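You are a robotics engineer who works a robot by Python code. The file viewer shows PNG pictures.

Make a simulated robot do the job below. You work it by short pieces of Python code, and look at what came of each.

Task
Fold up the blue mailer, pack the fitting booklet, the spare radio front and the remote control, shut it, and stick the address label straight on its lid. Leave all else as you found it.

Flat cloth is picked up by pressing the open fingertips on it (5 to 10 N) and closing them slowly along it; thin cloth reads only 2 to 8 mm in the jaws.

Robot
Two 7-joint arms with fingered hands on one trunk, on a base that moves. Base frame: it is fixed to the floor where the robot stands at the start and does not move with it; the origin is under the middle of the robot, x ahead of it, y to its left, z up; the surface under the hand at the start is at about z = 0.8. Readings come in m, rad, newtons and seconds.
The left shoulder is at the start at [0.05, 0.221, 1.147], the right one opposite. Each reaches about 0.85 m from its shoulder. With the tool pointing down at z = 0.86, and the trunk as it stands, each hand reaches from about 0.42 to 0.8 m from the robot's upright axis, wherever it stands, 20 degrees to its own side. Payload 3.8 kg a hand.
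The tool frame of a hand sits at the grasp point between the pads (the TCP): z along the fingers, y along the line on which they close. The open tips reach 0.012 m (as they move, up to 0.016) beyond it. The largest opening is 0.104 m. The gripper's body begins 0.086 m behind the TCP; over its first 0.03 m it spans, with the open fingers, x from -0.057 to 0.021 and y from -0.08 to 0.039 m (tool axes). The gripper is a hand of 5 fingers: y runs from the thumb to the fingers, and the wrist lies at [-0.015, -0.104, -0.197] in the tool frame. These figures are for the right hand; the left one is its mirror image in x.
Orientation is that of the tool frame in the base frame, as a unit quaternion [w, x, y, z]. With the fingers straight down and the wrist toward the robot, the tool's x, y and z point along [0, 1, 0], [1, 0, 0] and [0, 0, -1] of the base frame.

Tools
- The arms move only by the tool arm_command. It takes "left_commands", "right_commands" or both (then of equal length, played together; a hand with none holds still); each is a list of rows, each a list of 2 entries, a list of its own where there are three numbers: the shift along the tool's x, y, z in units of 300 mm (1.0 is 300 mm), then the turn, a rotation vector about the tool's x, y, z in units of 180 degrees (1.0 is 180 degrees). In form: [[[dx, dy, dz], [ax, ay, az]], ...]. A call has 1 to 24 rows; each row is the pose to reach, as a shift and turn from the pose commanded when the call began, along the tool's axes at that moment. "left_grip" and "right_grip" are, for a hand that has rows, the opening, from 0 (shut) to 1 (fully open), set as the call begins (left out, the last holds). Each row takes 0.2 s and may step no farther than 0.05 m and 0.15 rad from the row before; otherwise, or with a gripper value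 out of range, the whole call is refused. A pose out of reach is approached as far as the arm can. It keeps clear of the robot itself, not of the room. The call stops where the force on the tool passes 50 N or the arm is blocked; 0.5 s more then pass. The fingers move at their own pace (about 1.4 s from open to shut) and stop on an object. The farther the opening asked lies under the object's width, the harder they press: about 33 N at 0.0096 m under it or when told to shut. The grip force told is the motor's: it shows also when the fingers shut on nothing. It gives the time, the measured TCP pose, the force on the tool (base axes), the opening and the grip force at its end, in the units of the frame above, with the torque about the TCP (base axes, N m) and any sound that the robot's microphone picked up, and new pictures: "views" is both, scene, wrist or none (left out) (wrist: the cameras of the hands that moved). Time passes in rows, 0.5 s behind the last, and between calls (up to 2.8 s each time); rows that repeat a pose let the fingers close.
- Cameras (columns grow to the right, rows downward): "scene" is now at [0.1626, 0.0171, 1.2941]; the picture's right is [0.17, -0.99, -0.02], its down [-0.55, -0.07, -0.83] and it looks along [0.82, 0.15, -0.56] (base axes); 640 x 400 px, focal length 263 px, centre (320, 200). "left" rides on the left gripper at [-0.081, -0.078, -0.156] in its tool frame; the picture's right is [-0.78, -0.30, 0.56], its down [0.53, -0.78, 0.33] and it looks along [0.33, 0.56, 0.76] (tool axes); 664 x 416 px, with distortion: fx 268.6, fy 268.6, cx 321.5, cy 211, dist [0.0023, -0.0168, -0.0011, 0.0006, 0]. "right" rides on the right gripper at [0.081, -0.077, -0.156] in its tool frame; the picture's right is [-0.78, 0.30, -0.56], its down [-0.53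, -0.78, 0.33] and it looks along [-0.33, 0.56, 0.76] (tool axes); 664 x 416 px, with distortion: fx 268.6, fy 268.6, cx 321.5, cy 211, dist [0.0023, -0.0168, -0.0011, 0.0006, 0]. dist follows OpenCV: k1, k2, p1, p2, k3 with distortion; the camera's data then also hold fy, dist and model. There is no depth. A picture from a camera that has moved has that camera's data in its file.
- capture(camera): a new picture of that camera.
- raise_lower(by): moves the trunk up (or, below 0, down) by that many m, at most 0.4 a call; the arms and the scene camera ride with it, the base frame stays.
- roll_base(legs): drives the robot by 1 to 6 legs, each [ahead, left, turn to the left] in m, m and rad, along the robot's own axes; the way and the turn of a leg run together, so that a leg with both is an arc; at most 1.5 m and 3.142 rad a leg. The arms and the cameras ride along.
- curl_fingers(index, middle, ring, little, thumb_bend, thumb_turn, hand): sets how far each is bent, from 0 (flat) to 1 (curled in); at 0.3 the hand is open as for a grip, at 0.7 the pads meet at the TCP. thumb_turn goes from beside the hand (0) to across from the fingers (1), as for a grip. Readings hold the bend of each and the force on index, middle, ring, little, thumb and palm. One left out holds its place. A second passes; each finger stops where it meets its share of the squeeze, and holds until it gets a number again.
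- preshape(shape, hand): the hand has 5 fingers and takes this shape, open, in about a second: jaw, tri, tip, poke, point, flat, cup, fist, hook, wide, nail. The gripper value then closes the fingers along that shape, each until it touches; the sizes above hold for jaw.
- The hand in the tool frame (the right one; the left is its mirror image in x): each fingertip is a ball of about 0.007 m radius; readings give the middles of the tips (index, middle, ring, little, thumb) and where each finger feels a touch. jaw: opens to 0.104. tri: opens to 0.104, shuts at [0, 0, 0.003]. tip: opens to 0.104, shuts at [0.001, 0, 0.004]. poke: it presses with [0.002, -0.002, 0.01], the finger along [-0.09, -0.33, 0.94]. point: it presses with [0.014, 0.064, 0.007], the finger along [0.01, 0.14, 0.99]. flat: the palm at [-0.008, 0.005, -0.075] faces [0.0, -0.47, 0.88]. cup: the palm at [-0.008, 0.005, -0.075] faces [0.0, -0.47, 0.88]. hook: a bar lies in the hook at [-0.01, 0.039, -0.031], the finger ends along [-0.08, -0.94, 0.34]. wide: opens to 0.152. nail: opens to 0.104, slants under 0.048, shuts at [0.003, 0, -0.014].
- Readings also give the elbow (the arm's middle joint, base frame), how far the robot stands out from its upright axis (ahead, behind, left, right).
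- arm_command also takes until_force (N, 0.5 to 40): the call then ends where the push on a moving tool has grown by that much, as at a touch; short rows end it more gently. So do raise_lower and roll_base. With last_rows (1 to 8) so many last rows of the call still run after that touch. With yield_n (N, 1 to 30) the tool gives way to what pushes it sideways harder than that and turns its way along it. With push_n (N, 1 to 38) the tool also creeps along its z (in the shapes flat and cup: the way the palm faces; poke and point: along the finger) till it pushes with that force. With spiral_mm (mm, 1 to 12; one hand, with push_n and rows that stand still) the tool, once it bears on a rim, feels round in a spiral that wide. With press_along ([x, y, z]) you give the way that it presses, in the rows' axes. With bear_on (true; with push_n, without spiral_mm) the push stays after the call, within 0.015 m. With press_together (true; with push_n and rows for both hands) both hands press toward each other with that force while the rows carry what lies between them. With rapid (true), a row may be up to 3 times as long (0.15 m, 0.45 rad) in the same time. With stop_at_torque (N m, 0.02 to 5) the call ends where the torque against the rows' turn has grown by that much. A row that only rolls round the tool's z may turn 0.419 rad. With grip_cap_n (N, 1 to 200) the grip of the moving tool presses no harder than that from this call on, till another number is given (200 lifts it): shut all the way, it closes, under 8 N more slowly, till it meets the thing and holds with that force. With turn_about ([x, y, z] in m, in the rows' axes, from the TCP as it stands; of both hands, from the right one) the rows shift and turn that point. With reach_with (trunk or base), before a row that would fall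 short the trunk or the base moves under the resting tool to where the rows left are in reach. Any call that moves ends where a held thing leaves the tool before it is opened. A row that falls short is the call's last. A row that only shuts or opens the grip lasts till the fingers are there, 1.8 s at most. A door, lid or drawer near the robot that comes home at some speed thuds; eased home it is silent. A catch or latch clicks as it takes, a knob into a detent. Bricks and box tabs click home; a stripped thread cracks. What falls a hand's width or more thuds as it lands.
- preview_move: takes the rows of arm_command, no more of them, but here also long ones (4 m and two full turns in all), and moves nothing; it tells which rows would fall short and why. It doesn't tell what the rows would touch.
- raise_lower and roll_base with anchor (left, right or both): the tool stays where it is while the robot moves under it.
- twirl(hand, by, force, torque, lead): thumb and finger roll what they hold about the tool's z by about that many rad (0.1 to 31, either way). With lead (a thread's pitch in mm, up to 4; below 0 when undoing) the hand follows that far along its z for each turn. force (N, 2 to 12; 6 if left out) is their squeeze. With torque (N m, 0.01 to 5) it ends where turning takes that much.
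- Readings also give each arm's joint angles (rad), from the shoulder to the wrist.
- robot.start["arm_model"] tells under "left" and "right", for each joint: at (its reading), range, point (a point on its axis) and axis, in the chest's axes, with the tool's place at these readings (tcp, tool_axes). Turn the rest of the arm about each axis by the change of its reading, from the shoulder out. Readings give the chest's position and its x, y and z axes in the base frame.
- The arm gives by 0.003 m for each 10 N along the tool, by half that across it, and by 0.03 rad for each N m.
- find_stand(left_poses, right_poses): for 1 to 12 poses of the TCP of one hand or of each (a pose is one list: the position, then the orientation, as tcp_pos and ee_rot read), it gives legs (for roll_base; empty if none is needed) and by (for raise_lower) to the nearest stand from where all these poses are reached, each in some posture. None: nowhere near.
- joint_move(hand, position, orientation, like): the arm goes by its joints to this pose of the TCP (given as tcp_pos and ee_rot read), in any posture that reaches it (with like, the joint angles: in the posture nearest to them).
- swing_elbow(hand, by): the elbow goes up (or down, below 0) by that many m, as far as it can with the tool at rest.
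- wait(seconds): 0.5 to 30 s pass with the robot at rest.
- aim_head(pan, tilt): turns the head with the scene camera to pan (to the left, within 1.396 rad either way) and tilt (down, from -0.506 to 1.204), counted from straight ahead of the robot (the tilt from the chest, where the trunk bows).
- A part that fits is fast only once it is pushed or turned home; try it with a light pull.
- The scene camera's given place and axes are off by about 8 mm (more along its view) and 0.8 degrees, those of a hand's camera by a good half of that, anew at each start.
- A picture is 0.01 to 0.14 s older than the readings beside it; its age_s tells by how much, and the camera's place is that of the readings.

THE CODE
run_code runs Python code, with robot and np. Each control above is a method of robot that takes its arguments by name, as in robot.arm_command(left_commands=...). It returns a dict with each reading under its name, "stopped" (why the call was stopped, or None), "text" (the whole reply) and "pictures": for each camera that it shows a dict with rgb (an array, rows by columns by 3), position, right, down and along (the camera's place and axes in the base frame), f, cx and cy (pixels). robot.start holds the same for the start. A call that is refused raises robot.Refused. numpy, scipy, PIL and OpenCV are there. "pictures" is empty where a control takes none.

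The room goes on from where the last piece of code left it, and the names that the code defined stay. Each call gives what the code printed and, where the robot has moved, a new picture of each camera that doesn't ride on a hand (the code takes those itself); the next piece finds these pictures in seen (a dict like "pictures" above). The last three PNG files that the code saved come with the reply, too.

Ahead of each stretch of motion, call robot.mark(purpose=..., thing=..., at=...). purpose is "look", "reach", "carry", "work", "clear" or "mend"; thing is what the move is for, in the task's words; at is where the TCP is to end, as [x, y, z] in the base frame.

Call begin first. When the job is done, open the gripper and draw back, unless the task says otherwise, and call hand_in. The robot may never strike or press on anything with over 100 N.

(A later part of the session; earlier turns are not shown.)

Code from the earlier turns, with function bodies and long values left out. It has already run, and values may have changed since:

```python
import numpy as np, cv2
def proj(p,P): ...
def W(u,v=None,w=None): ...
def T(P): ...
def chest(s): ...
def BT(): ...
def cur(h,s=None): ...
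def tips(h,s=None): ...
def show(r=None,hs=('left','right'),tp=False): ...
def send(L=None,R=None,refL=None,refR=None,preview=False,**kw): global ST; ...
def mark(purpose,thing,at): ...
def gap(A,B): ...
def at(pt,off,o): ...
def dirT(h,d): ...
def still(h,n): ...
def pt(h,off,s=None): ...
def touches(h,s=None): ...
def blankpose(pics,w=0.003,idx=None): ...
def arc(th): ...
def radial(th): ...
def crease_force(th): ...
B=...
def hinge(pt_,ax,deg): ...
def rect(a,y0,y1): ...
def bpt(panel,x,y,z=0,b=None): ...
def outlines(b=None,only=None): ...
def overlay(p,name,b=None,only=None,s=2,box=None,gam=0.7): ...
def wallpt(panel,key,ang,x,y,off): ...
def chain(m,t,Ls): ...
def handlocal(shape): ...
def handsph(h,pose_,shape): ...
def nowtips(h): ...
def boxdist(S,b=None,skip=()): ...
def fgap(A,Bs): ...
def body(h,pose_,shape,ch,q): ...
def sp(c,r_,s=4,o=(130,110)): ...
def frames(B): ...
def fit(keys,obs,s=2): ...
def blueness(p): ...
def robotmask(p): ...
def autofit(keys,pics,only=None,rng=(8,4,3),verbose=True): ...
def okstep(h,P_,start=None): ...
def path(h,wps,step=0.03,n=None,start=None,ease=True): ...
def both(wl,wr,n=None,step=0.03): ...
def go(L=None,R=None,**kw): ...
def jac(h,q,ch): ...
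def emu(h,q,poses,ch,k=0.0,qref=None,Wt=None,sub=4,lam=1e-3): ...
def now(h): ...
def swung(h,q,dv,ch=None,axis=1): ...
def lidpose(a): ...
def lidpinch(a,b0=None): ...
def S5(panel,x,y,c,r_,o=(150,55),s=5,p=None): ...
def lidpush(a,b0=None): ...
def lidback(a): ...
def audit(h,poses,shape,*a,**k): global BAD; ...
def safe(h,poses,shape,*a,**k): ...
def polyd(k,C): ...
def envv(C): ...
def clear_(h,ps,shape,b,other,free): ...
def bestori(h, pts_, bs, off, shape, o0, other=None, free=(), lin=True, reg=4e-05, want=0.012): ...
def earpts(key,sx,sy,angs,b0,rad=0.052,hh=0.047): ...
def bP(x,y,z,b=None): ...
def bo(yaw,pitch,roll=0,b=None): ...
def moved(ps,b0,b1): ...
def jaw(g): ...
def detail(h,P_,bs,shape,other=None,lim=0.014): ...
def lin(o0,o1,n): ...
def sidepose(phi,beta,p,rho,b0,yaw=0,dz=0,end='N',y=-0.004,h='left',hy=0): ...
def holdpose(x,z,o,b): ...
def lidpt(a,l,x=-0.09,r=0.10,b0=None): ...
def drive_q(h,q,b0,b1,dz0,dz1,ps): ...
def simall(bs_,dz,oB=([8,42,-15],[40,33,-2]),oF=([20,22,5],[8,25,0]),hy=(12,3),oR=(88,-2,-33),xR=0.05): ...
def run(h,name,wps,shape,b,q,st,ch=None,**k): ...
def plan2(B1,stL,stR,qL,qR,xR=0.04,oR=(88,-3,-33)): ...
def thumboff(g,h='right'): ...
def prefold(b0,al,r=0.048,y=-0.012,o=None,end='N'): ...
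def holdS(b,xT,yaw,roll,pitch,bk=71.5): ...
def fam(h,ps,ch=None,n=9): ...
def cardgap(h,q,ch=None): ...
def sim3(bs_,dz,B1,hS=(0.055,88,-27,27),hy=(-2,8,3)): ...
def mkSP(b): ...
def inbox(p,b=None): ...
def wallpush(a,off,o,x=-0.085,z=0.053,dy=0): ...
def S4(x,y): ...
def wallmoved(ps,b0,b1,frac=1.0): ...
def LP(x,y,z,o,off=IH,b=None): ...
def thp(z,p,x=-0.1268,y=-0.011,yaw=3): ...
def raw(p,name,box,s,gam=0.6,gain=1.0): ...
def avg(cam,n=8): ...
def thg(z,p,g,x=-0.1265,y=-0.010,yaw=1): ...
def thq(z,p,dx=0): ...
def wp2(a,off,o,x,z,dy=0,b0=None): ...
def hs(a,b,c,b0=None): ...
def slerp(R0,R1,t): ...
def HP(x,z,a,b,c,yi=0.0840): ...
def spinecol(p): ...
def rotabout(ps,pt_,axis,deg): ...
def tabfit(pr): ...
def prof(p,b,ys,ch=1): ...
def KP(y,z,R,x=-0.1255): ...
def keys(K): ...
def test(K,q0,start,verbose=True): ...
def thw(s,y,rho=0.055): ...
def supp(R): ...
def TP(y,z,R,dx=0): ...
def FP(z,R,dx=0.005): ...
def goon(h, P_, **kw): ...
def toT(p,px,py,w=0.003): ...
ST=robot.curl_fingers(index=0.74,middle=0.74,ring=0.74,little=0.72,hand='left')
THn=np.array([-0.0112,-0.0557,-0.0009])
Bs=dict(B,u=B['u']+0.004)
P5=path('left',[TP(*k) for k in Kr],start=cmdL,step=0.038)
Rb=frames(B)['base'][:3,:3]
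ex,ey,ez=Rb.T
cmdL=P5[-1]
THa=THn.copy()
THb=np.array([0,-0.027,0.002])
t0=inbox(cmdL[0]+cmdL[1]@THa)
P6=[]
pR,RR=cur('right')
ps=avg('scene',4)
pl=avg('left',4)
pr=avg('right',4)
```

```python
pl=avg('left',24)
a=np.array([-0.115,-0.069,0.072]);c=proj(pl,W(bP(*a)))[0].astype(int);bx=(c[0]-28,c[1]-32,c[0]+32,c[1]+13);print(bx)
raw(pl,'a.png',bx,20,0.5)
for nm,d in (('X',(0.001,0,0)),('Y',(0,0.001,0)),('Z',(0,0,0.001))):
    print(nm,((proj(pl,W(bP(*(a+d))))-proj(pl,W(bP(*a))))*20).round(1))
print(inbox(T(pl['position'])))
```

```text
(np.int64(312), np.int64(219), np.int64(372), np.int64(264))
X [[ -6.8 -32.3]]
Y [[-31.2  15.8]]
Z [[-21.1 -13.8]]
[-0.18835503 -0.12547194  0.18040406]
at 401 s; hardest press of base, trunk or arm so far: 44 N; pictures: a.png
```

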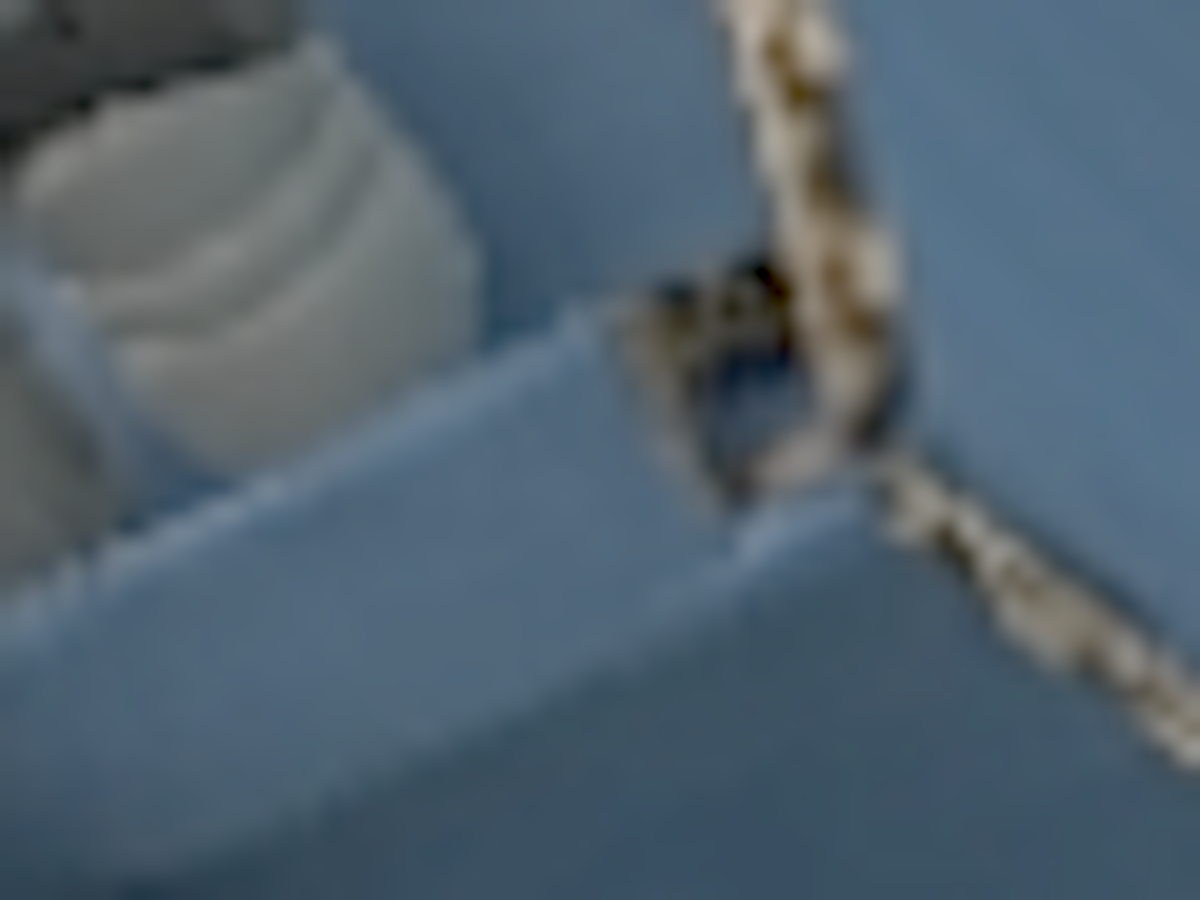

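```python
B.update(s1N=54,s2N=90,sN=89)
Rb=frames(B)['base'][:3,:3];ex,ey,ez=Rb.T
J10=jaw(1.0);IX=np.array([-0.006,0.059,0.003]);TH=np.array([0,-0.06,0.002])
Bw=dict(B,back=90,lid=15.5)
qs=np.array(ST['left_joint angles'])
THn=np.array(ST['left_fingertips'][4])
Pup=[at(bP(-0.126,-0.039,0.05),THn,hs(72,0,-88)),at(bP(-0.135,-0.037,0.075),THn,hs(52,0,-86))]
Pup=path('left',Pup,start=P6[-1],step=0.035)
S,q=audit('left',Pup,nowtips('left'),bs=B,lim=0.008,other=now('right'),skip=('thumbtip',));print(len(Pup))
for a,b,c in ((8,-6,16),(12,-6,16),(5,-8,14),(15,-8,18)):
    Rs=hs(a,b,c);d=Rb.T@Rs@(IX-TH);yT=0.083-d[1]
    K=[(Pup[-1][0]-0.05*ex+0.005*ez,hs(30,0,-55)),at(bP(-0.19,yT+0.012,0.097),TH,hs(a+6,b,c-22)),at(bP(-0.15,yT+0.014,0.095),TH,Rs),at(bP(-0.09,yT+0.014,0.093),TH,Rs)]
    P_=path('left',K,start=Pup[-1],step=0.038);print((a,b,c),d.round(3),len(P_))
    S,q2=audit('left',P_,J10,bs=B,lim=0.01,other=now('right'),q0=q)
    S,q3=audit('left',[at(bP(-0.09,yT,z),TH,Rs) for z in (0.092,0.085,0.078)],J10,bs=Bw,lim=0.01,other=now('right'),q0=q2)
```

```text
left err 0.000 {'s2N': (0.006, 'f1tip', 0), 'other': (0.021, 'f0', 'palm', 0)} min|j6| 0.85 limit j4 0.58 q [ 0.51  0.52 -1.05  1.93 -0.48 -0.85  1.22]
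6
(8, -6, 16) [ 0.009  0.116 -0.027] 18
left err 0.000 {'back': (-0.001, 'f3tip', 17), 'lid': (0.008, 'f0tip', 16), 'eBN': (-0.001, 'f3tip', 17), 'sN': (-0.0, 'f3tip', 17), 's1N': (0.009, 'thumbtip', 16), 's2N': (0.009, 'thumbtip', 16), 'wN': (-0.006, 'f0tip', 9), 'other': (0.038, 'f0tip', 'palm', 0)} min|j6| 0.85 limit j7 0.04 q [ 0.19  0.13 -0.68  1.64 -0.98 -0.92  2.96]
left err 0.000 {'base': (-0.0, 'f3tip', 2), 'back': (-0.008, 'f2tip', 0), 'lid': (0.0, 'f0tip', 0), 'eFN': (0.006, 'thumb', 2), 'eBN': (-0.007, 'f1', 0), 'sN': (-0.007, 'f3tip', 0), 's1N': (-0.004, 'thumb', 2), 's2N': (-0.004, 'thumb', 2), 'wN': (0.003, 'mcp', 0), 'other': (0.049, 'thumbtip', 'mcp', 0)} min|j6| 0.92 limit j7 0.00 q [ 0.18  0.09 -0.7   1.58 -1.05 -0.92  3.  ]
(12, -6, 16) [ 0.008  0.116 -0.027] 18
left err 0.000 {'back': (-0.001, 'f3tip', 17), 'lid': (0.008, 'f0tip', 16), 'eBN': (-0.001, 'f3tip', 17), 'sN': (0.002, 'f3tip', 17), 's1N': (0.009, 'thumbtip', 16), 's2N': (0.009, 'thumbtip', 16), 'wN': (-0.006, 'f0tip', 9), 'other': (0.038, 'f0tip', 'palm', 0)} min|j6| 0.85 limit j7 0.17 q [ 0.18  0.1  -0.66  1.67 -0.91 -0.96  2.82]
left err 0.000 {'base': (0.002, 'f3tip', 2), 'back': (-0.008, 'f2tip', 0), 'lid': (0.0, 'f0tip', 0), 'eFN': (0.008, 'thumb', 2), 'eBN': (-0.008, 'f3tip', 0), 'sN': (-0.007, 'f1', 2), 's1N': (-0.002, 'thumb', 2), 's2N': (-0.002, 'thumb', 2), 'wN': (0.001, 'mcp', 0), 'other': (0.049, 'thumbtip', 'mcp', 0)} min|j6| 0.95 limit j7 0.12 q [ 0.18  0.08 -0.68  1.62 -0.97 -0.95  2.88]
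(5, -8, 14) [ 0.015  0.116 -0.023] 18
left err 0.002 {'back': (-0.001, 'f3', 17), 'lid': (0.006, 'f1', 17), 'eBN': (-0.001, 'f3', 17), 'sN': (0.001, 'f3', 17), 's1N': (0.009, 'thumbtip', 16), 's2N': (0.009, 'thumbtip', 16), 'wN': (-0.007, 'f0tip', 9), 'other': (0.038, 'f0tip', 'palm', 0)} min|j6| 0.82 limit j7 0.00 q [ 0.16  0.11 -0.65  1.62 -1.08 -0.82  3.  ]
left err 0.002 {'base': (0.002, 'f3tip', 2), 'back': (-0.007, 'f2', 0), 'lid': (-0.0, 'f0tip', 0), 'eFN': (0.005, 'thumb', 2), 'eBN': (-0.007, 'f2', 0), 'sN': (-0.008, 'f3', 0), 's1N': (-0.005, 'thumb', 2), 's2N': (-0.005, 'thumb', 2), 'wN': (0.002, 'mcp', 0), 'other': (0.049, 'thumbtip', 'mcp', 0)} min|j6| 0.76 limit j7 0.00 q [ 0.12  0.03 -0.6   1.56 -1.2  -0.76  3.  ]
(15, -8, 18) [ 0.009  0.115 -0.03 ] 18
left err 0.000 {'back': (-0.001, 'f3tip', 17), 'lid': (0.008, 'f0tip', 16), 'eBN': (-0.001, 'f3tip', 17), 'sN': (0.001, 'f3tip', 17), 's1N': (0.009, 'thumbtip', 16), 's2N': (0.009, 'thumbtip', 16), 'wN': (-0.006, 'f0tip', 9), 'other': (0.038, 'f0tip', 'palm', 0)} min|j6| 0.85 limit j7 0.29 q [ 0.18  0.1  -0.62  1.7  -0.8  -0.96  2.71]
left err 0.000 {'base': (0.001, 'f3tip', 2), 'back': (-0.008, 'f2tip', 0), 'lid': (0.002, 'f0tip', 0), 'eBN': (-0.007, 'f3tip', 0), 'sN': (-0.008, 'f3tip', 2), 's1N': (-0.001, 'thumb', 2), 's2N': (-0.001, 'thumb', 2), 'wN': (0.0, 'palm', 0), 'other': (0.049, 'thumbtip', 'mcp', 0)} min|j6| 0.95 limit j7 0.24 q [ 0.17  0.07 -0.65  1.65 -0.86 -0.95  2.76]
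at 401 s; hardest press of base, trunk or arm so far: 44 N; pictures: none, as the robot has not moved
```

```python
for a,b,c in ((18,-10,4),(22,-12,4),(22,-8,2),(26,-12,4)):
    Rs=hs(a,b,c);d=Rb.T@Rs@(np.array([0.011,0.059,0.004])-TH);yT=0.0835-d[1]
    print((a,b,c),yT.round(3))
    for z in (0.09,0.08):
        p=at(bP(-0.106,yT,z),TH,Rs);print([inbox(p[0]+p[1]@(t*[-1,1,1])).round(3) for t in J10[:4]])
        S,q3=audit('left',[p],J10,bs=Bw,lim=0.006,q0=q3)
```

```text
(18, -10, 4) -0.033
[array([-0.085,  0.084,  0.087]), array([-0.09 ,  0.083,  0.071]), array([-0.098,  0.085,  0.056]), array([-0.121,  0.085,  0.048])]
left err 0.000 {'back': (0.0, 'f1tip', 0), 'lid': (0.0, 'f1tip', 0), 'eBN': (0.003, 'f2', 0), 'sN': (0.002, 'f3tip', 0), 's1N': (0.005, 'f1', 0), 's2N': (0.005, 'f1', 0), 'wN': (-0.001, 'palm', 0)} min|j6| 0.96 limit j7 0.40 q [ 0.18  0.17 -0.7   1.75 -0.9  -0.96  2.6 ]
[array([-0.085,  0.084,  0.077]), array([-0.09 ,  0.083,  0.061]), array([-0.098,  0.085,  0.046]), array([-0.121,  0.085,  0.038])]
left err 0.000 {'back': (-0.0, 'f1tip', 0), 'lid': (0.001, 'f1', 0), 'eBN': (0.002, 'f1', 0), 'sN': (-0.0, 'f1', 0), 's1N': (-0.001, 'thumbtip', 0), 's2N': (-0.001, 'thumbtip', 0), 'wN': (0.002, 'f1', 0)} min|j6| 0.94 limit j7 0.37 q [ 0.17  0.17 -0.71  1.72 -0.92 -0.94  2.63]
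(22, -12, 4) -0.033
[array([-0.081,  0.084,  0.087]), array([-0.087,  0.083,  0.071]), array([-0.097,  0.085,  0.057]), array([-0.12 ,  0.086,  0.051])]
left err 0.000 {'back': (0.0, 'f1tip', 0), 'lid': (0.0, 'f1tip', 0), 'eBN': (0.004, 'f2', 0), 'sN': (0.003, 'f3tip', 0), 'wN': (-0.005, 'palm', 0)} min|j6| 0.98 limit j7 0.53 q [ 0.2   0.19 -0.7   1.78 -0.78 -0.98  2.47]
[array([-0.081,  0.084,  0.077]), array([-0.087,  0.083,  0.061]), array([-0.097,  0.085,  0.047]), array([-0.12 ,  0.086,  0.041])]
left err 0.000 {'back': (-0.0, 'f1tip', 0), 'lid': (0.001, 'f1', 0), 'eBN': (0.003, 'f1', 0), 'sN': (0.001, 'f1', 0), 's1N': (-0.001, 'thumbtip', 0), 's2N': (-0.001, 'thumbtip', 0), 'wN': (-0.004, 'palm', 0)} min|j6| 0.96 limit j7 0.50 q [ 0.19  0.19 -0.7   1.75 -0.8  -0.96  2.5 ]
(22, -8, 2) -0.034
[array([-0.088,  0.083,  0.091]), array([-0.093,  0.084,  0.075]), array([-0.103,  0.085,  0.061]), array([-0.127,  0.085,  0.054])]
left err 0.000 {'back': (0.002, 'f2tip', 0), 'lid': (0.001, 'f1tip', 0), 'eBN': (0.003, 'f2tip', 0), 'sN': (0.003, 'f2', 0), 'wN': (-0.005, 'palm', 0)} min|j6| 1.04 limit j7 0.50 q [ 0.19  0.15 -0.71  1.76 -0.87 -1.04  2.5 ]
[array([-0.088,  0.083,  0.081]), array([-0.093,  0.084,  0.065]), array([-0.103,  0.085,  0.051]), array([-0.127,  0.085,  0.044])]
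left err 0.000 {'back': (-0.0, 'f1tip', 0), 'lid': (0.0, 'f1tip', 0), 'eBN': (0.002, 'f1', 0), 'sN': (0.002, 'f1', 0), 's1N': (-0.001, 'thumbtip', 0), 's2N': (-0.001, 'thumbtip', 0), 'wN': (-0.002, 'palm', 0)} min|j6| 1.02 limit j7 0.47 q [ 0.19  0.15 -0.71  1.74 -0.89 -1.02  2.53]
(26, -12, 4) -0.033
[array([-0.081,  0.083,  0.087]), array([-0.088,  0.084,  0.072]), array([-0.099,  0.086,  0.058]), array([-0.123,  0.087,  0.053])]
left err 0.000 {'back': (0.001, 'f1tip', 0), 'lid': (0.001, 'f1tip', 0), 'eBN': (0.004, 'f2', 0), 'sN': (0.004, 'f2', 0), 'wN': (-0.007, 'palm', 0)} min|j6| 1.04 limit j2 0.57 q [ 0.22  0.17 -0.69  1.79 -0.72 -1.04  2.37]
[array([-0.081,  0.083,  0.077]), array([-0.088,  0.084,  0.062]), array([-0.099,  0.086,  0.048]), array([-0.123,  0.087,  0.043])]
left err 0.000 {'back': (-0.0, 'f1tip', 0), 'lid': (0.001, 'f1', 0), 'eBN': (0.004, 'f1', 0), 'sN': (0.002, 'f1', 0), 's1N': (-0.001, 'thumbtip', 0), 's2N': (-0.001, 'thumbtip', 0), 'wN': (-0.007, 'palm', 0)} min|j6| 1.02 limit j2 0.57 q [ 0.21  0.17 -0.69  1.77 -0.73 -1.02  2.39]
at 401 s; hardest press of base, trunk or arm so far: 44 N; pictures: none, as the robot has not moved
```

```python
res=[]
for a in (10,13,16,19):
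  for b in (-4,-8,-12,-16):
    for c in (2,5,8):
      for xt in (-0.110,-0.104):
        Rs=hs(a,b,c);p=at(bP(xt,0,0.080),TH,Rs)
        S=handsph('left',p,J10);Cb=np.array([inbox(s[0]) for s in S]);rr=np.array([s[1] for s in S]);nm=[s[2] for s in S]
        m=np.array([n[0]=='f' for n in nm])&(Cb[:,0]>-0.1145)&(Cb[:,2]<0.07)
        if not m.any(): continue
        i=np.argmin(np.where(m,Cb[:,1]-rr,9));dy=0.0765-(Cb[i,1]-rr[i])
        w={}
        for dz,dyy in ((0,0),(0.01,0)):
            p=at(bP(xt,dy+dyy,0.080+dz),TH,Rs);D=boxdist([s for s in handsph('left',p,J10) if not s[2].startswith('thumb')],Bw)
            for k in ('wN','sN','lid'): w[k]=min(w.get(k,(9,)),D[k])
        res.append((min(w['wN'][0],w['sN'][0]),a,b,c,xt,round(dy,4),nm[i],Cb[i].round(3),w))
res.sort(key=lambda r:-r[0])
for r_ in res[:12]: print(r_)
```

```text
(0.003, 10, -16, 2, -0.11, np.float64(-0.0306), 'f1tip', array([-0.078,  0.114,  0.065]), {'wN': (0.004, 'f1'), 'sN': (0.003, 'f1'), 'lid': (0.001, 'f1tip')})
(0.003, 10, -16, 5, -0.11, np.float64(-0.03), 'f1tip', array([-0.079,  0.114,  0.059]), {'wN': (0.005, 'f1'), 'sN': (0.003, 'f1'), 'lid': (0.0, 'f1tip')})
(0.003, 13, -16, 5, -0.11, np.float64(-0.0303), 'f1tip', array([-0.08 ,  0.114,  0.059]), {'wN': (0.004, 'palm'), 'sN': (0.003, 'f1'), 'lid': (0.0, 'f1tip')})
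(0.003, 16, -16, 8, -0.11, np.float64(-0.0299), 'f1tip', array([-0.083,  0.113,  0.053]), {'wN': (0.004, 'palm'), 'sN': (0.003, 'f3tip'), 'lid': (0.001, 'f0tip')})
(0.002, 10, -16, 8, -0.11, np.float64(-0.0291), 'f1tip', array([-0.081,  0.113,  0.053]), {'wN': (0.005, 'f1'), 'sN': (0.002, 'f3tip'), 'lid': (0.002, 'f0tip')})
(0.002, 13, -16, 2, -0.11, np.float64(-0.0309), 'f1tip', array([-0.079,  0.114,  0.065]), {'wN': (0.002, 'palm'), 'sN': (0.004, 'f1'), 'lid': (0.001, 'f1tip')})
(0.002, 13, -16, 8, -0.11, np.float64(-0.0295), 'f1tip', array([-0.082,  0.113,  0.053]), {'wN': (0.005, 'f1'), 'sN': (0.002, 'f3tip'), 'lid': (0.002, 'f0tip')})
(0.002, 16, -16, 5, -0.11, np.float64(-0.0306), 'f1tip', array([-0.081,  0.114,  0.059]), {'wN': (0.002, 'palm'), 'sN': (0.004, 'f1'), 'lid': (0.0, 'f1tip')})
(0.002, 19, -12, 8, -0.11, np.float64(-0.0317), 'f1tip', array([-0.093,  0.115,  0.053]), {'wN': (0.003, 'f1'), 'sN': (0.002, 'f1'), 'lid': (0.001, 'f0tip')})
(0.002, 19, -16, 8, -0.11, np.float64(-0.0302), 'f1tip', array([-0.085,  0.114,  0.053]), {'wN': (0.002, 'palm'), 'sN': (0.003, 'f3tip'), 'lid': (0.001, 'f0tip')})
(0.001, 10, -4, 8, -0.11, np.float64(-0.0318), 'f2tip', array([-0.112,  0.115,  0.037]), {'wN': (0.005, 'f0tip'), 'sN': (0.001, 'f1'), 'lid': (0.003, 'f0tip')})
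(0.001, 10, -8, 2, -0.11, np.float64(-0.034), 'f1', array([-0.114,  0.118,  0.069]), {'wN': (0.003, 'f1'), 'sN': (0.001, 'f1'), 'lid': (0.001, 'f1tip')})
at 401 s; hardest press of base, trunk or arm so far: 44 N; pictures: none, as the robot has not moved
```

```python
Rs=hs(15,-15,7);yT=-0.030
K=[at(bP(-0.165,-0.045,0.088),TH*0.7,hs(30,8,-55)),at(bP(-0.185,-0.028,0.085),TH,hs(20,6,-15)),at(bP(-0.178,yT+0.018,0.085),TH,hs(17,-3,3)),at(bP(-0.145,yT+0.017,0.089),TH,hs(15,-12,7)),at(bP(-0.111,yT+0.014,0.091),TH,Rs)]
Pb=path('left',K,start=Pup[-1],step=0.038);print(len(Pb))
S,q=audit('left',Pup,nowtips('left'),bs=B,lim=0.008,other=now('right'),skip=('thumbtip',))
for i0,i1,g in ((0,3,0.5),(2,6,0.8),(4,len(Pb),1.0)):
    Q=emu('left',q,Pb[:i0],chest(ST)) if i0 else [q]
    S,q2=audit('left',Pb[i0:i1],jaw(g),bs=B,lim=0.012,other=now('right'),q0=Q[-1])
r=send(L=Pup+Pb,refL=P6[-1],preview=True) if len(Pup+Pb)<=24 else print('long')
```

```text
17
left err 0.000 {'s2N': (0.006, 'f1tip', 0), 'other': (0.021, 'f0', 'palm', 0)} min|j6| 0.85 limit j4 0.58 q [ 0.51  0.52 -1.05  1.93 -0.48 -0.85  1.22]
left err 0.000 {'other': (0.049, 'f0tip', 'palm', 0)} min|j6| 0.86 limit j4 0.56 q [ 0.32  0.43 -0.98  1.95 -0.89 -0.94  1.55]
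left err 0.000 {'wN': (0.009, 'f3tip', 3)} min|j6| 0.94 limit j4 0.56 q [ 0.19  0.32 -0.97  1.89 -1.26 -1.11  1.94]
left err 0.000 {'back': (0.009, 'f1tip', 12), 'lid': (0.009, 'f1tip', 12), 'sN': (0.011, 'thumbtip', 12), 's1N': (0.007, 'thumbtip', 12), 's2N': (0.007, 'thumbtip', 12), 'wN': (-0.007, 'f1tip', 4)} min|j6| 0.86 limit j7 0.27 q [ 0.2   0.3  -0.71  1.77 -0.79 -0.86  2.69]
every row is in reach
left fingertips at the last pose, as now bent (base frame): [[0.481, 0.185, 0.889], [0.477, 0.187, 0.872], [0.471, 0.193, 0.858], [0.459, 0.203, 0.847], [0.444, 0.151, 0.889]]
at 401 s; hardest press of base, trunk or arm so far: 44 N; pictures: scene
```

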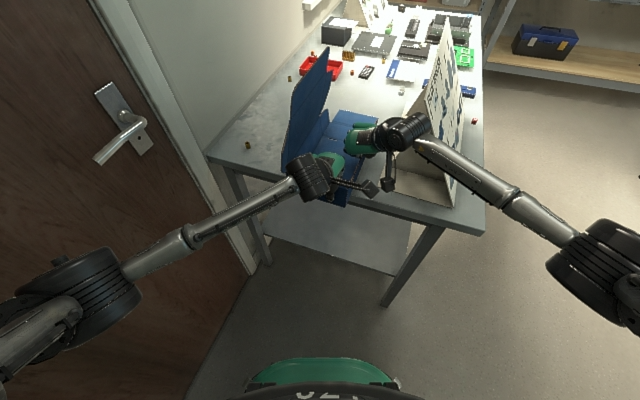

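```python
K=[at(bP(-0.185,-0.04,0.082),TH*0.7,hs(28,10,-55)),at(bP(-0.202,-0.022,0.075),TH,hs(19,8,-15)),at(bP(-0.185,yT+0.018,0.080),TH,hs(17,-2,3)),at(bP(-0.145,yT+0.017,0.089),TH,hs(15,-12,7)),at(bP(-0.111,yT+0.014,0.091),TH,Rs)]
Pb=path('left',K,start=Pup[-1],step=0.038);print(len(Pb))
for i0,i1,g in ((0,3,0.6),(3,len(Pb),1.0)):
    Q=emu('left',q,Pb[:i0],chest(ST)) if i0 else [q]
    S,q2=audit('left',Pb[i0:i1],jaw(g),bs=B,lim=0.012,other=now('right'),q0=Q[-1])
r=send(L=Pup+Pb,refL=P6[-1],preview=True) if len(Pup+Pb)<=24 else print('long')
```

```text
18
left err 0.000 {'other': (0.048, 'f0tip', 'palm', 0)} min|j6| 0.86 limit j4 0.53 q [ 0.29  0.46 -0.99  1.98 -0.91 -0.94  1.56]
left err 0.000 {'back': (0.009, 'f1tip', 14), 'lid': (0.009, 'f1tip', 14), 'sN': (0.011, 'thumbtip', 14), 's1N': (0.007, 'thumbtip', 14), 's2N': (0.007, 'thumbtip', 14), 'wN': (0.003, 'f2tip', 3)} min|j6| 0.87 limit j7 0.24 q [ 0.22  0.31 -0.73  1.77 -0.79 -0.87  2.7 ]
every row is in reach
left fingertips at the last pose, as now bent (base frame): [[0.481, 0.185, 0.889], [0.477, 0.187, 0.872], [0.471, 0.193, 0.858], [0.459, 0.203, 0.847], [0.444, 0.151, 0.889]]
at 401 s; hardest press of base, trunk or arm so far: 44 N; pictures: scene
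```

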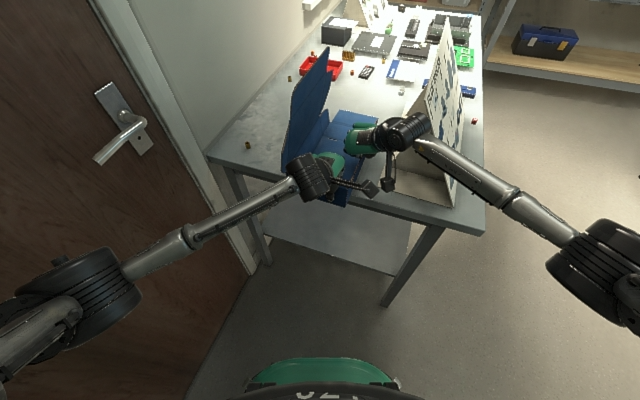

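```python
K=[at(bP(-0.198,-0.04,0.080),TH*0.7,hs(27,13,-55)),at(bP(-0.206,-0.022,0.072),TH,hs(19,9,-15)),at(bP(-0.187,yT+0.018,0.076),TH,hs(17,-2,3)),at(bP(-0.152,yT+0.017,0.080),TH,hs(15,-12,7))]
Pb=path('left',K,start=Pup[-1],step=0.038);print(len(Pb))
Q=emu('left',q,Pb[:3],chest(ST));S,q2=audit('left',Pb[3:],jaw(1),bs=dict(B,sN=78),lim=0.012,other=now('right'),q0=Q[-1])
assert not BAD
mark('mend','blue mailer',Pb[-1][0])
goon('left',Pup,refL=P6[-1])
go(L=path('left',K,step=0.038),left_grip=1.0,grip_cap_n=40)
show(tp=True);print(ST['left_fingertips'])
ps=avg('scene',4); pl=avg('left',8); pr=avg('right',4)
B.update(sN=80)
autofit(['u','v','yaw','front','lid','sN'],[ps,pl,pr]);print(np.round([inbox(t) for t in tips('left')],4))
overlay(pl,'b.png');overlay(pr,'c.png')
```

```text
17
left err 0.000 {'wN': (0.011, 'f2tip', 2)} min|j6| 0.94 limit j7 0.21 q [ 0.1   0.38 -0.75  1.87 -0.88 -0.94  2.79]
t 406.3 stopped: None []
  left [-0.3357  0.0359  0.0758] [102.1 -24.5 -73.5] F [ 0.7 -0.5  0.7] gap 0.0989 ff [0.0, 0.1, 0.1, 0.0, 0.0, 0.0] elb [-0.85  0.11  0.13] []
   tips [[-0.3197, 0.0918, 0.0735], [-0.3226, 0.0918, 0.0577], [-0.3301, 0.0935, 0.0414], [-0.3549, 0.0933, 0.0329], [-0.346, -0.0217, 0.0828]] bend [0.31, 0.3, 0.3, 0.3, 0.34, 0.97]
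  right [-0.1569 -0.0868  0.0436] [ 94.8  -6.2 -36.1] F [ 4.2 -0.2 13. ] gap 0.0 ff [21.5, 7.0, 2.7, 0.1, 29.6, 0.0] elb [-0.46 -0.44  0.24] [('right_touch', [[0.0051, -0.0009, 0.0041], [-0.0102, -0.0026, 0.0023], [-0.0268, -0.0052, 0.0003], None, [-0.0025, -0.0048, 0.0036]])]
   tips [[-0.1588, -0.0844, 0.0373], [-0.1472, -0.084, 0.0469], [-0.1333, -0.0849, 0.0593], [-0.1299, -0.0815, 0.0787], [-0.1537, -0.0963, 0.0431]] bend [0.71, 0.71, 0.71, 0.72, 0.7, 1.0]
[[-0.0056, 0.0579, 0.0031], [0.0104, 0.0591, 0.0044], [0.028, 0.0612, 0.0012], [0.0431, 0.0571, -0.0198], [-0.0004, -0.0589, 0.0014]]
{'u': -0.1912, 'v': -0.0127, 'yaw': -1.9, 'front': 90.3, 'lid': 13.7, 'sN': 74.1} n [213, 110, 57] med 0.75
[[-0.1319  0.1001  0.072 ]
 [-0.1349  0.0999  0.0562]
 [-0.1424  0.1014  0.0399]
 [-0.1671  0.1004  0.0314]
 [-0.1544 -0.0143  0.0813]]
at 406 s; hardest press of base, trunk or arm so far: 44 N; pictures: scene, b.png, c.png
```

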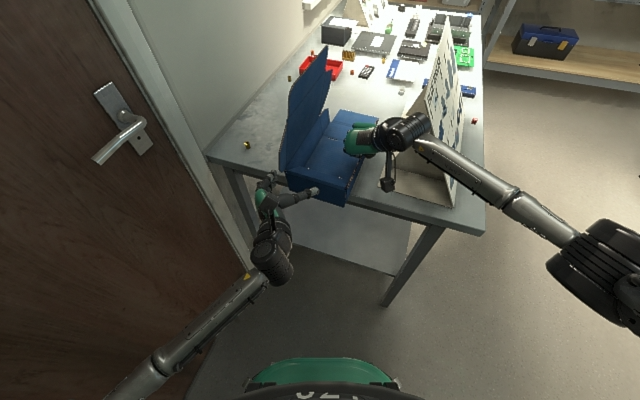

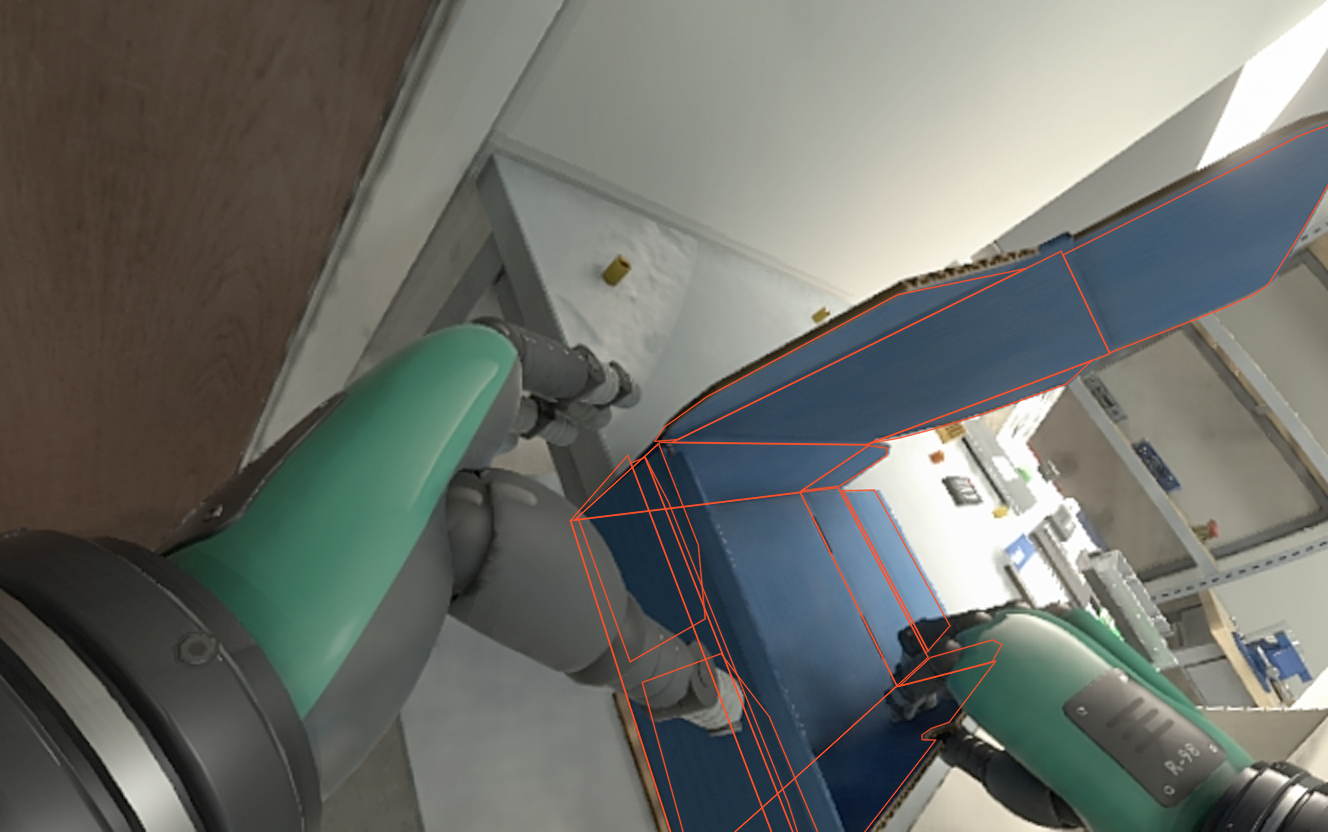

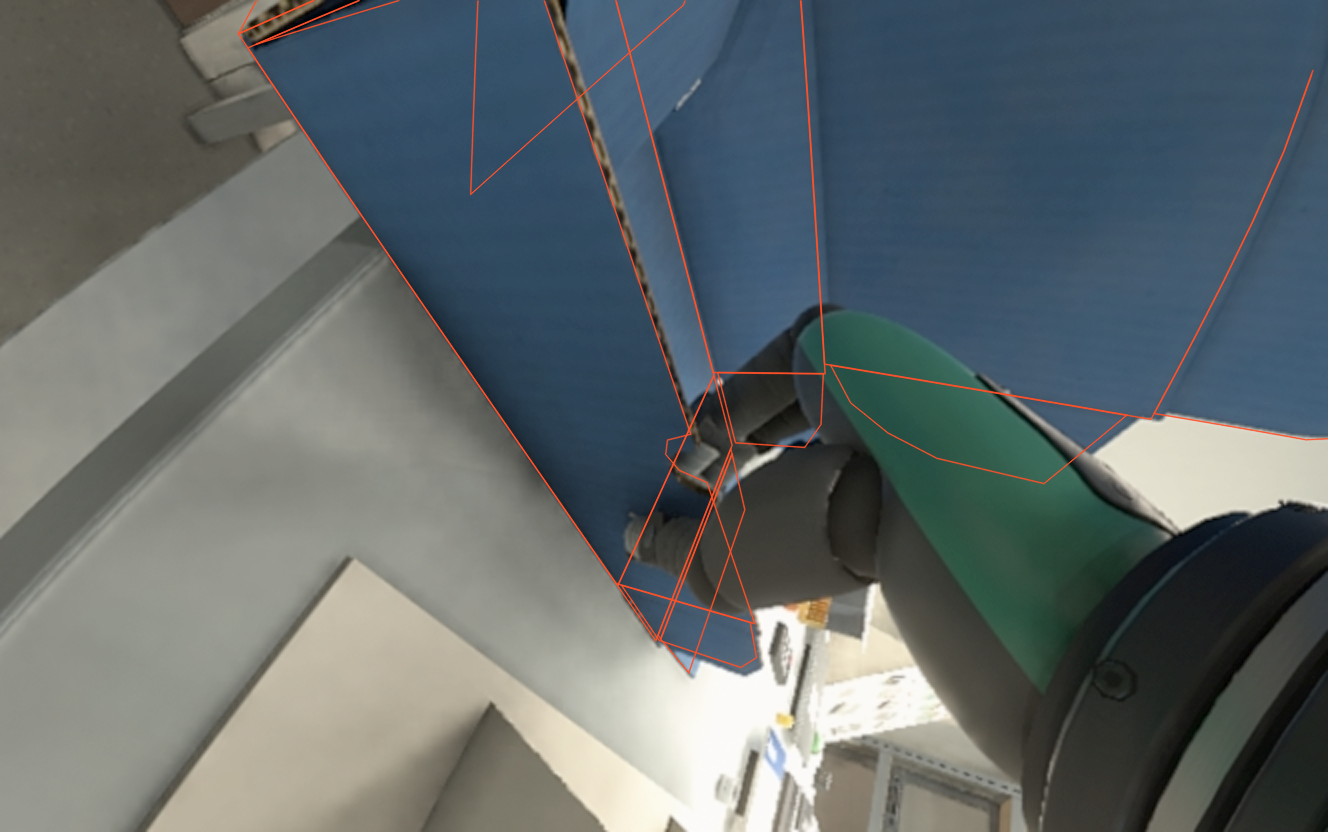

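```python
B.update(sN=87);Rb=frames(B)['base'][:3,:3];ex,ey,ez=Rb.T
TH=np.array(ST['left_fingertips'][4]);Rs=hs(15,-15,7)
Pd=[at(bP(-0.142,-0.014,0.083),TH,slerp(cur('left')[1],Rs,0.5))]+[at(bP(*c),TH,Rs) for c in [(-0.129,-0.015,0.083),(-0.120,-0.018,0.0825),(-0.114,-0.025,0.082),(-0.111,-0.0295,0.081),(-0.110,-0.030,0.076),(-0.109,-0.030,0.070)]]
assert okstep('left',Pd)
mark('work','blue mailer',Pd[-1][0])
r=send(L=Pd);show(tp=True);print(ST['left_fingertips'],[l for l in r['text'].split('\n') if not l.startswith(('left','right'))][:3])
ps=avg('scene',4); pl=avg('left',8); pr=avg('right',4)
B.update(sN=90,back=89,lid=15)
autofit(['u','v','yaw','front','lid'],[ps,pl,pr]);print(np.round([inbox(t) for t in tips('left')],4))
raw(pl,'b.png',(230,130,520,416),3.8,0.5);overlay(pr,'c.png')
```

```text
t 408.1 stopped: None []
  left [-0.2873  0.0192  0.069 ] [100.  -26.  -73.6] F [-1.   2.4  8.5] gap 0.0978 ff [2.3, 0.1, 0.0, 0.0, 6.2, 0.0] elb [-0.81  0.09  0.13] [('left_touch', [[-0.0052, 0.0445, -0.0199], None, None, None, [0.0009, -0.0575, -0.0093]])]
   tips [[-0.2676, 0.076, 0.0668], [-0.2709, 0.0741, 0.0506], [-0.2782, 0.0761, 0.0342], [-0.3029, 0.0773, 0.0256], [-0.3001, -0.0386, 0.0807]] bend [0.29, 0.3, 0.3, 0.3, 0.35, 0.95]
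  right [-0.1569 -0.0874  0.044 ] [ 94.8  -6.2 -36.1] F [ 5.2 -0.1 12.1] gap 0.0 ff [21.2, 6.9, 2.5, 0.0, 29.8, 0.1] elb [-0.46 -0.44  0.24] [('right_touch', [[0.0056, -0.0009, 0.0048], [-0.0104, -0.0022, 0.0038], [-0.0263, -0.0043, 0.0011], None, [-0.0036, -0.0055, 0.0033]])]
   tips [[-0.1588, -0.0849, 0.0377], [-0.1472, -0.0846, 0.0473], [-0.1342, -0.0847, 0.0598], [-0.1299, -0.082, 0.0791], [-0.1537, -0.0969, 0.0435]] bend [0.71, 0.71, 0.71, 0.72, 0.7, 1.0]
[[-0.0062, 0.0598, 0.0028], [0.0104, 0.0591, 0.0044], [0.028, 0.0612, 0.0012], [0.0431, 0.0571, -0.0198], [-0.0048, -0.0601, 0.0014]] ['t: 408.1', 'trunk travel left (down, up): [-0.286, 0.171]', 'robot x, y, heading: [-0.0917, 0.2369, -0.193]']
{'u': -0.1913, 'v': -0.013, 'yaw': -2.3, 'front': 90.3, 'lid': 16.3} n [187, 75, 56] med 0.7
[[-0.0797  0.086   0.0653]
 [-0.0829  0.0839  0.0491]
 [-0.0903  0.0856  0.0327]
 [-0.1151  0.0859  0.0241]
 [-0.1077 -0.0298  0.0792]]
at 408 s; hardest press of base, trunk or arm so far: 44 N; pictures: scene, b.png, c.png
```

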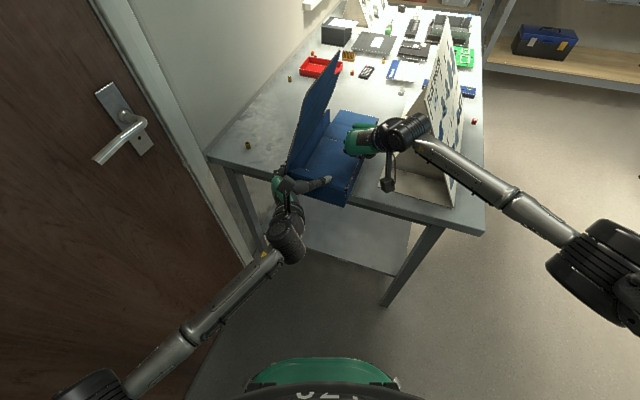

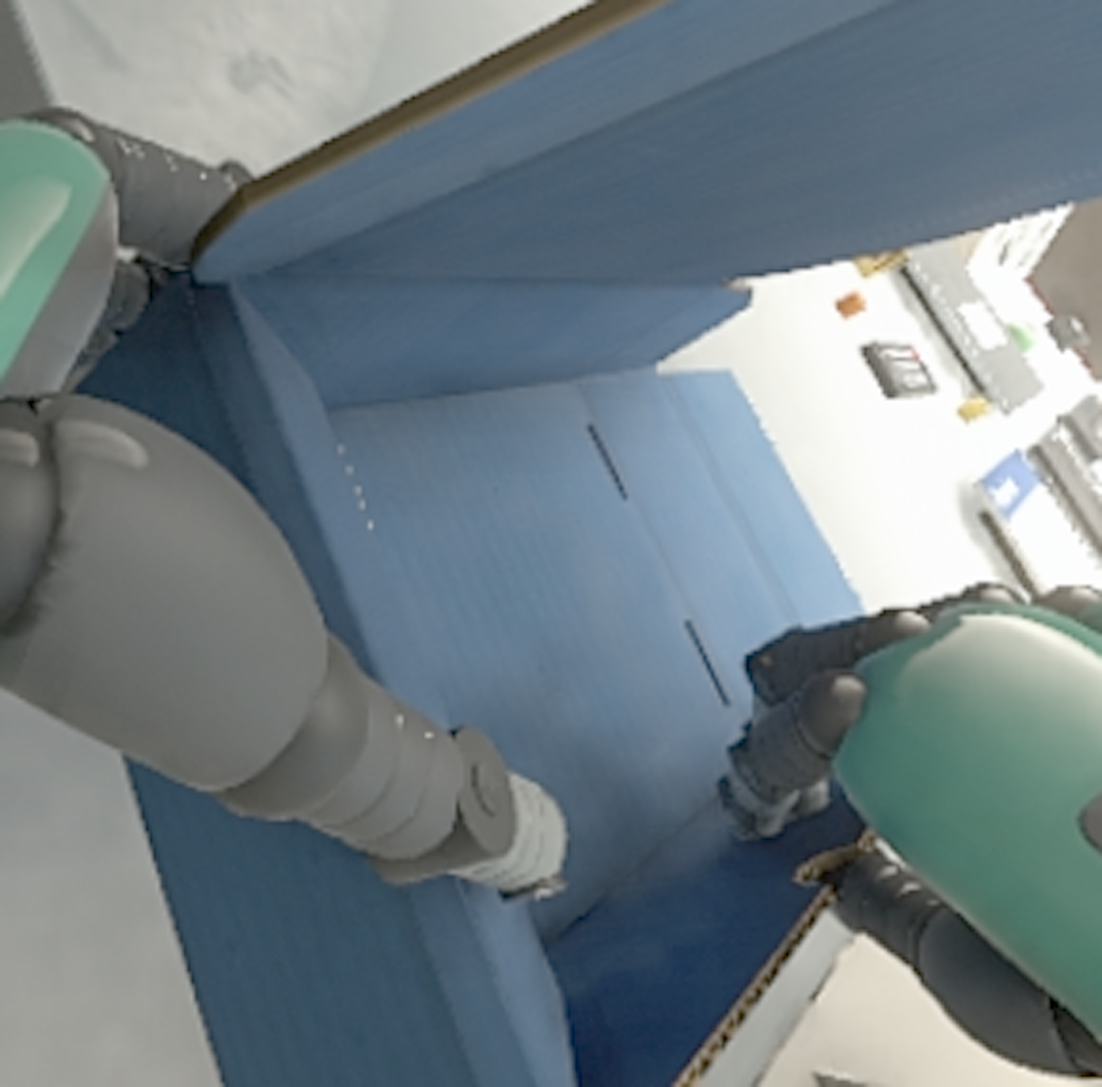

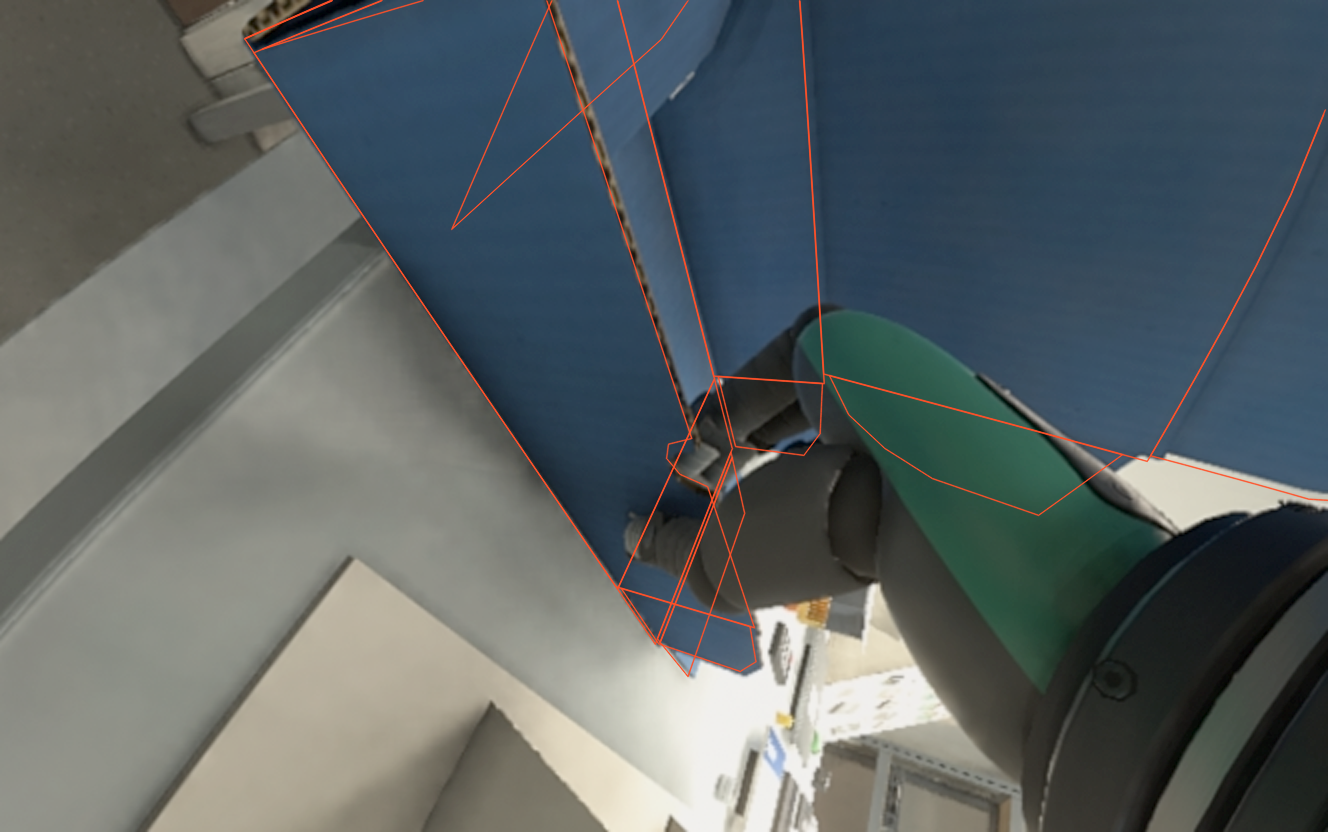

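```python
cmdL=Pd[-1]
Pe=[(cmdL[0]+a*ex-b*ez,cmdL[1]) for a,b in ((0.004,0.003),(0.007,0.008),(0.009,0.013))]
mark('work','blue mailer',Pe[-1][0])
r=send(L=Pe,refL=cmdL);show(tp=True);print(ST['left_fingertips'],[l for l in r['text'].split('\n') if not l.startswith(('left','right'))][:3])
ps=avg('scene',4); pl=avg('left',8); pr=avg('right',4)
autofit(['u','v','yaw','front','lid'],[ps,pl,pr]);print(np.round([inbox(t) for t in tips('left')],4))
raw(pl,'b.png',(230,130,520,416),3.8,0.5);overlay(pr,'c.png')
```

```text
t 409.6 stopped: None []
  left [-0.2813  0.0187  0.062 ] [103.  -29.7 -73.3] F [-8.1  6.2 23. ] gap 0.0969 ff [6.6, 0.0, 0.1, 0.0, 16.2, 0.0] elb [-0.8   0.08  0.13] [('left_touch', [[-0.0075, 0.0389, -0.037], None, None, None, [-0.003, -0.0583, -0.0151]])]
   tips [[-0.2604, 0.0751, 0.0599], [-0.2644, 0.073, 0.0425], [-0.2717, 0.0749, 0.0262], [-0.2964, 0.0762, 0.0175], [-0.2962, -0.0411, 0.0778]] bend [0.3, 0.3, 0.3, 0.3, 0.34, 0.88]
  right [-0.1587 -0.0873  0.0443] [ 95.   -6.5 -36.2] F [ 7.7  0.3 11.2] gap 0.0 ff [20.9, 6.7, 2.3, 0.0, 29.5, 0.1] elb [-0.46 -0.44  0.24] [('right_touch', [[0.0049, -0.0011, 0.0038], [-0.0103, -0.001, 0.0029], [-0.0268, -0.0051, 0.0008], None, [-0.0037, -0.0047, 0.0028]])]
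   tips [[-0.1606, -0.0849, 0.038], [-0.149, -0.0845, 0.0476], [-0.136, -0.0846, 0.0601], [-0.1318, -0.0818, 0.0794], [-0.1555, -0.0968, 0.0438]] bend [0.71, 0.71, 0.71, 0.72, 0.7, 1.0]
[[-0.0075, 0.0596, 0.0031], [0.0104, 0.0591, 0.0044], [0.028, 0.0612, 0.0012], [0.0431, 0.0571, -0.0198], [-0.0071, -0.0632, 0.0]] ['t: 409.6', 'trunk travel left (down, up): [-0.286, 0.171]', 'robot x, y, heading: [-0.0917, 0.237, -0.193]']
{'u': -0.1915, 'v': -0.0151, 'yaw': -3.1, 'front': 91.0, 'lid': 17.1} n [196, 58, 44] med 0.9
[[-0.0738  0.0862  0.0584]
 [-0.0776  0.084   0.041 ]
 [-0.085   0.0854  0.0247]
 [-0.1097  0.0854  0.016 ]
 [-0.1031 -0.0317  0.0763]]
at 421 s; hardest press of base, trunk or arm so far: 44 N; pictures: scene, b.png, c.png
```

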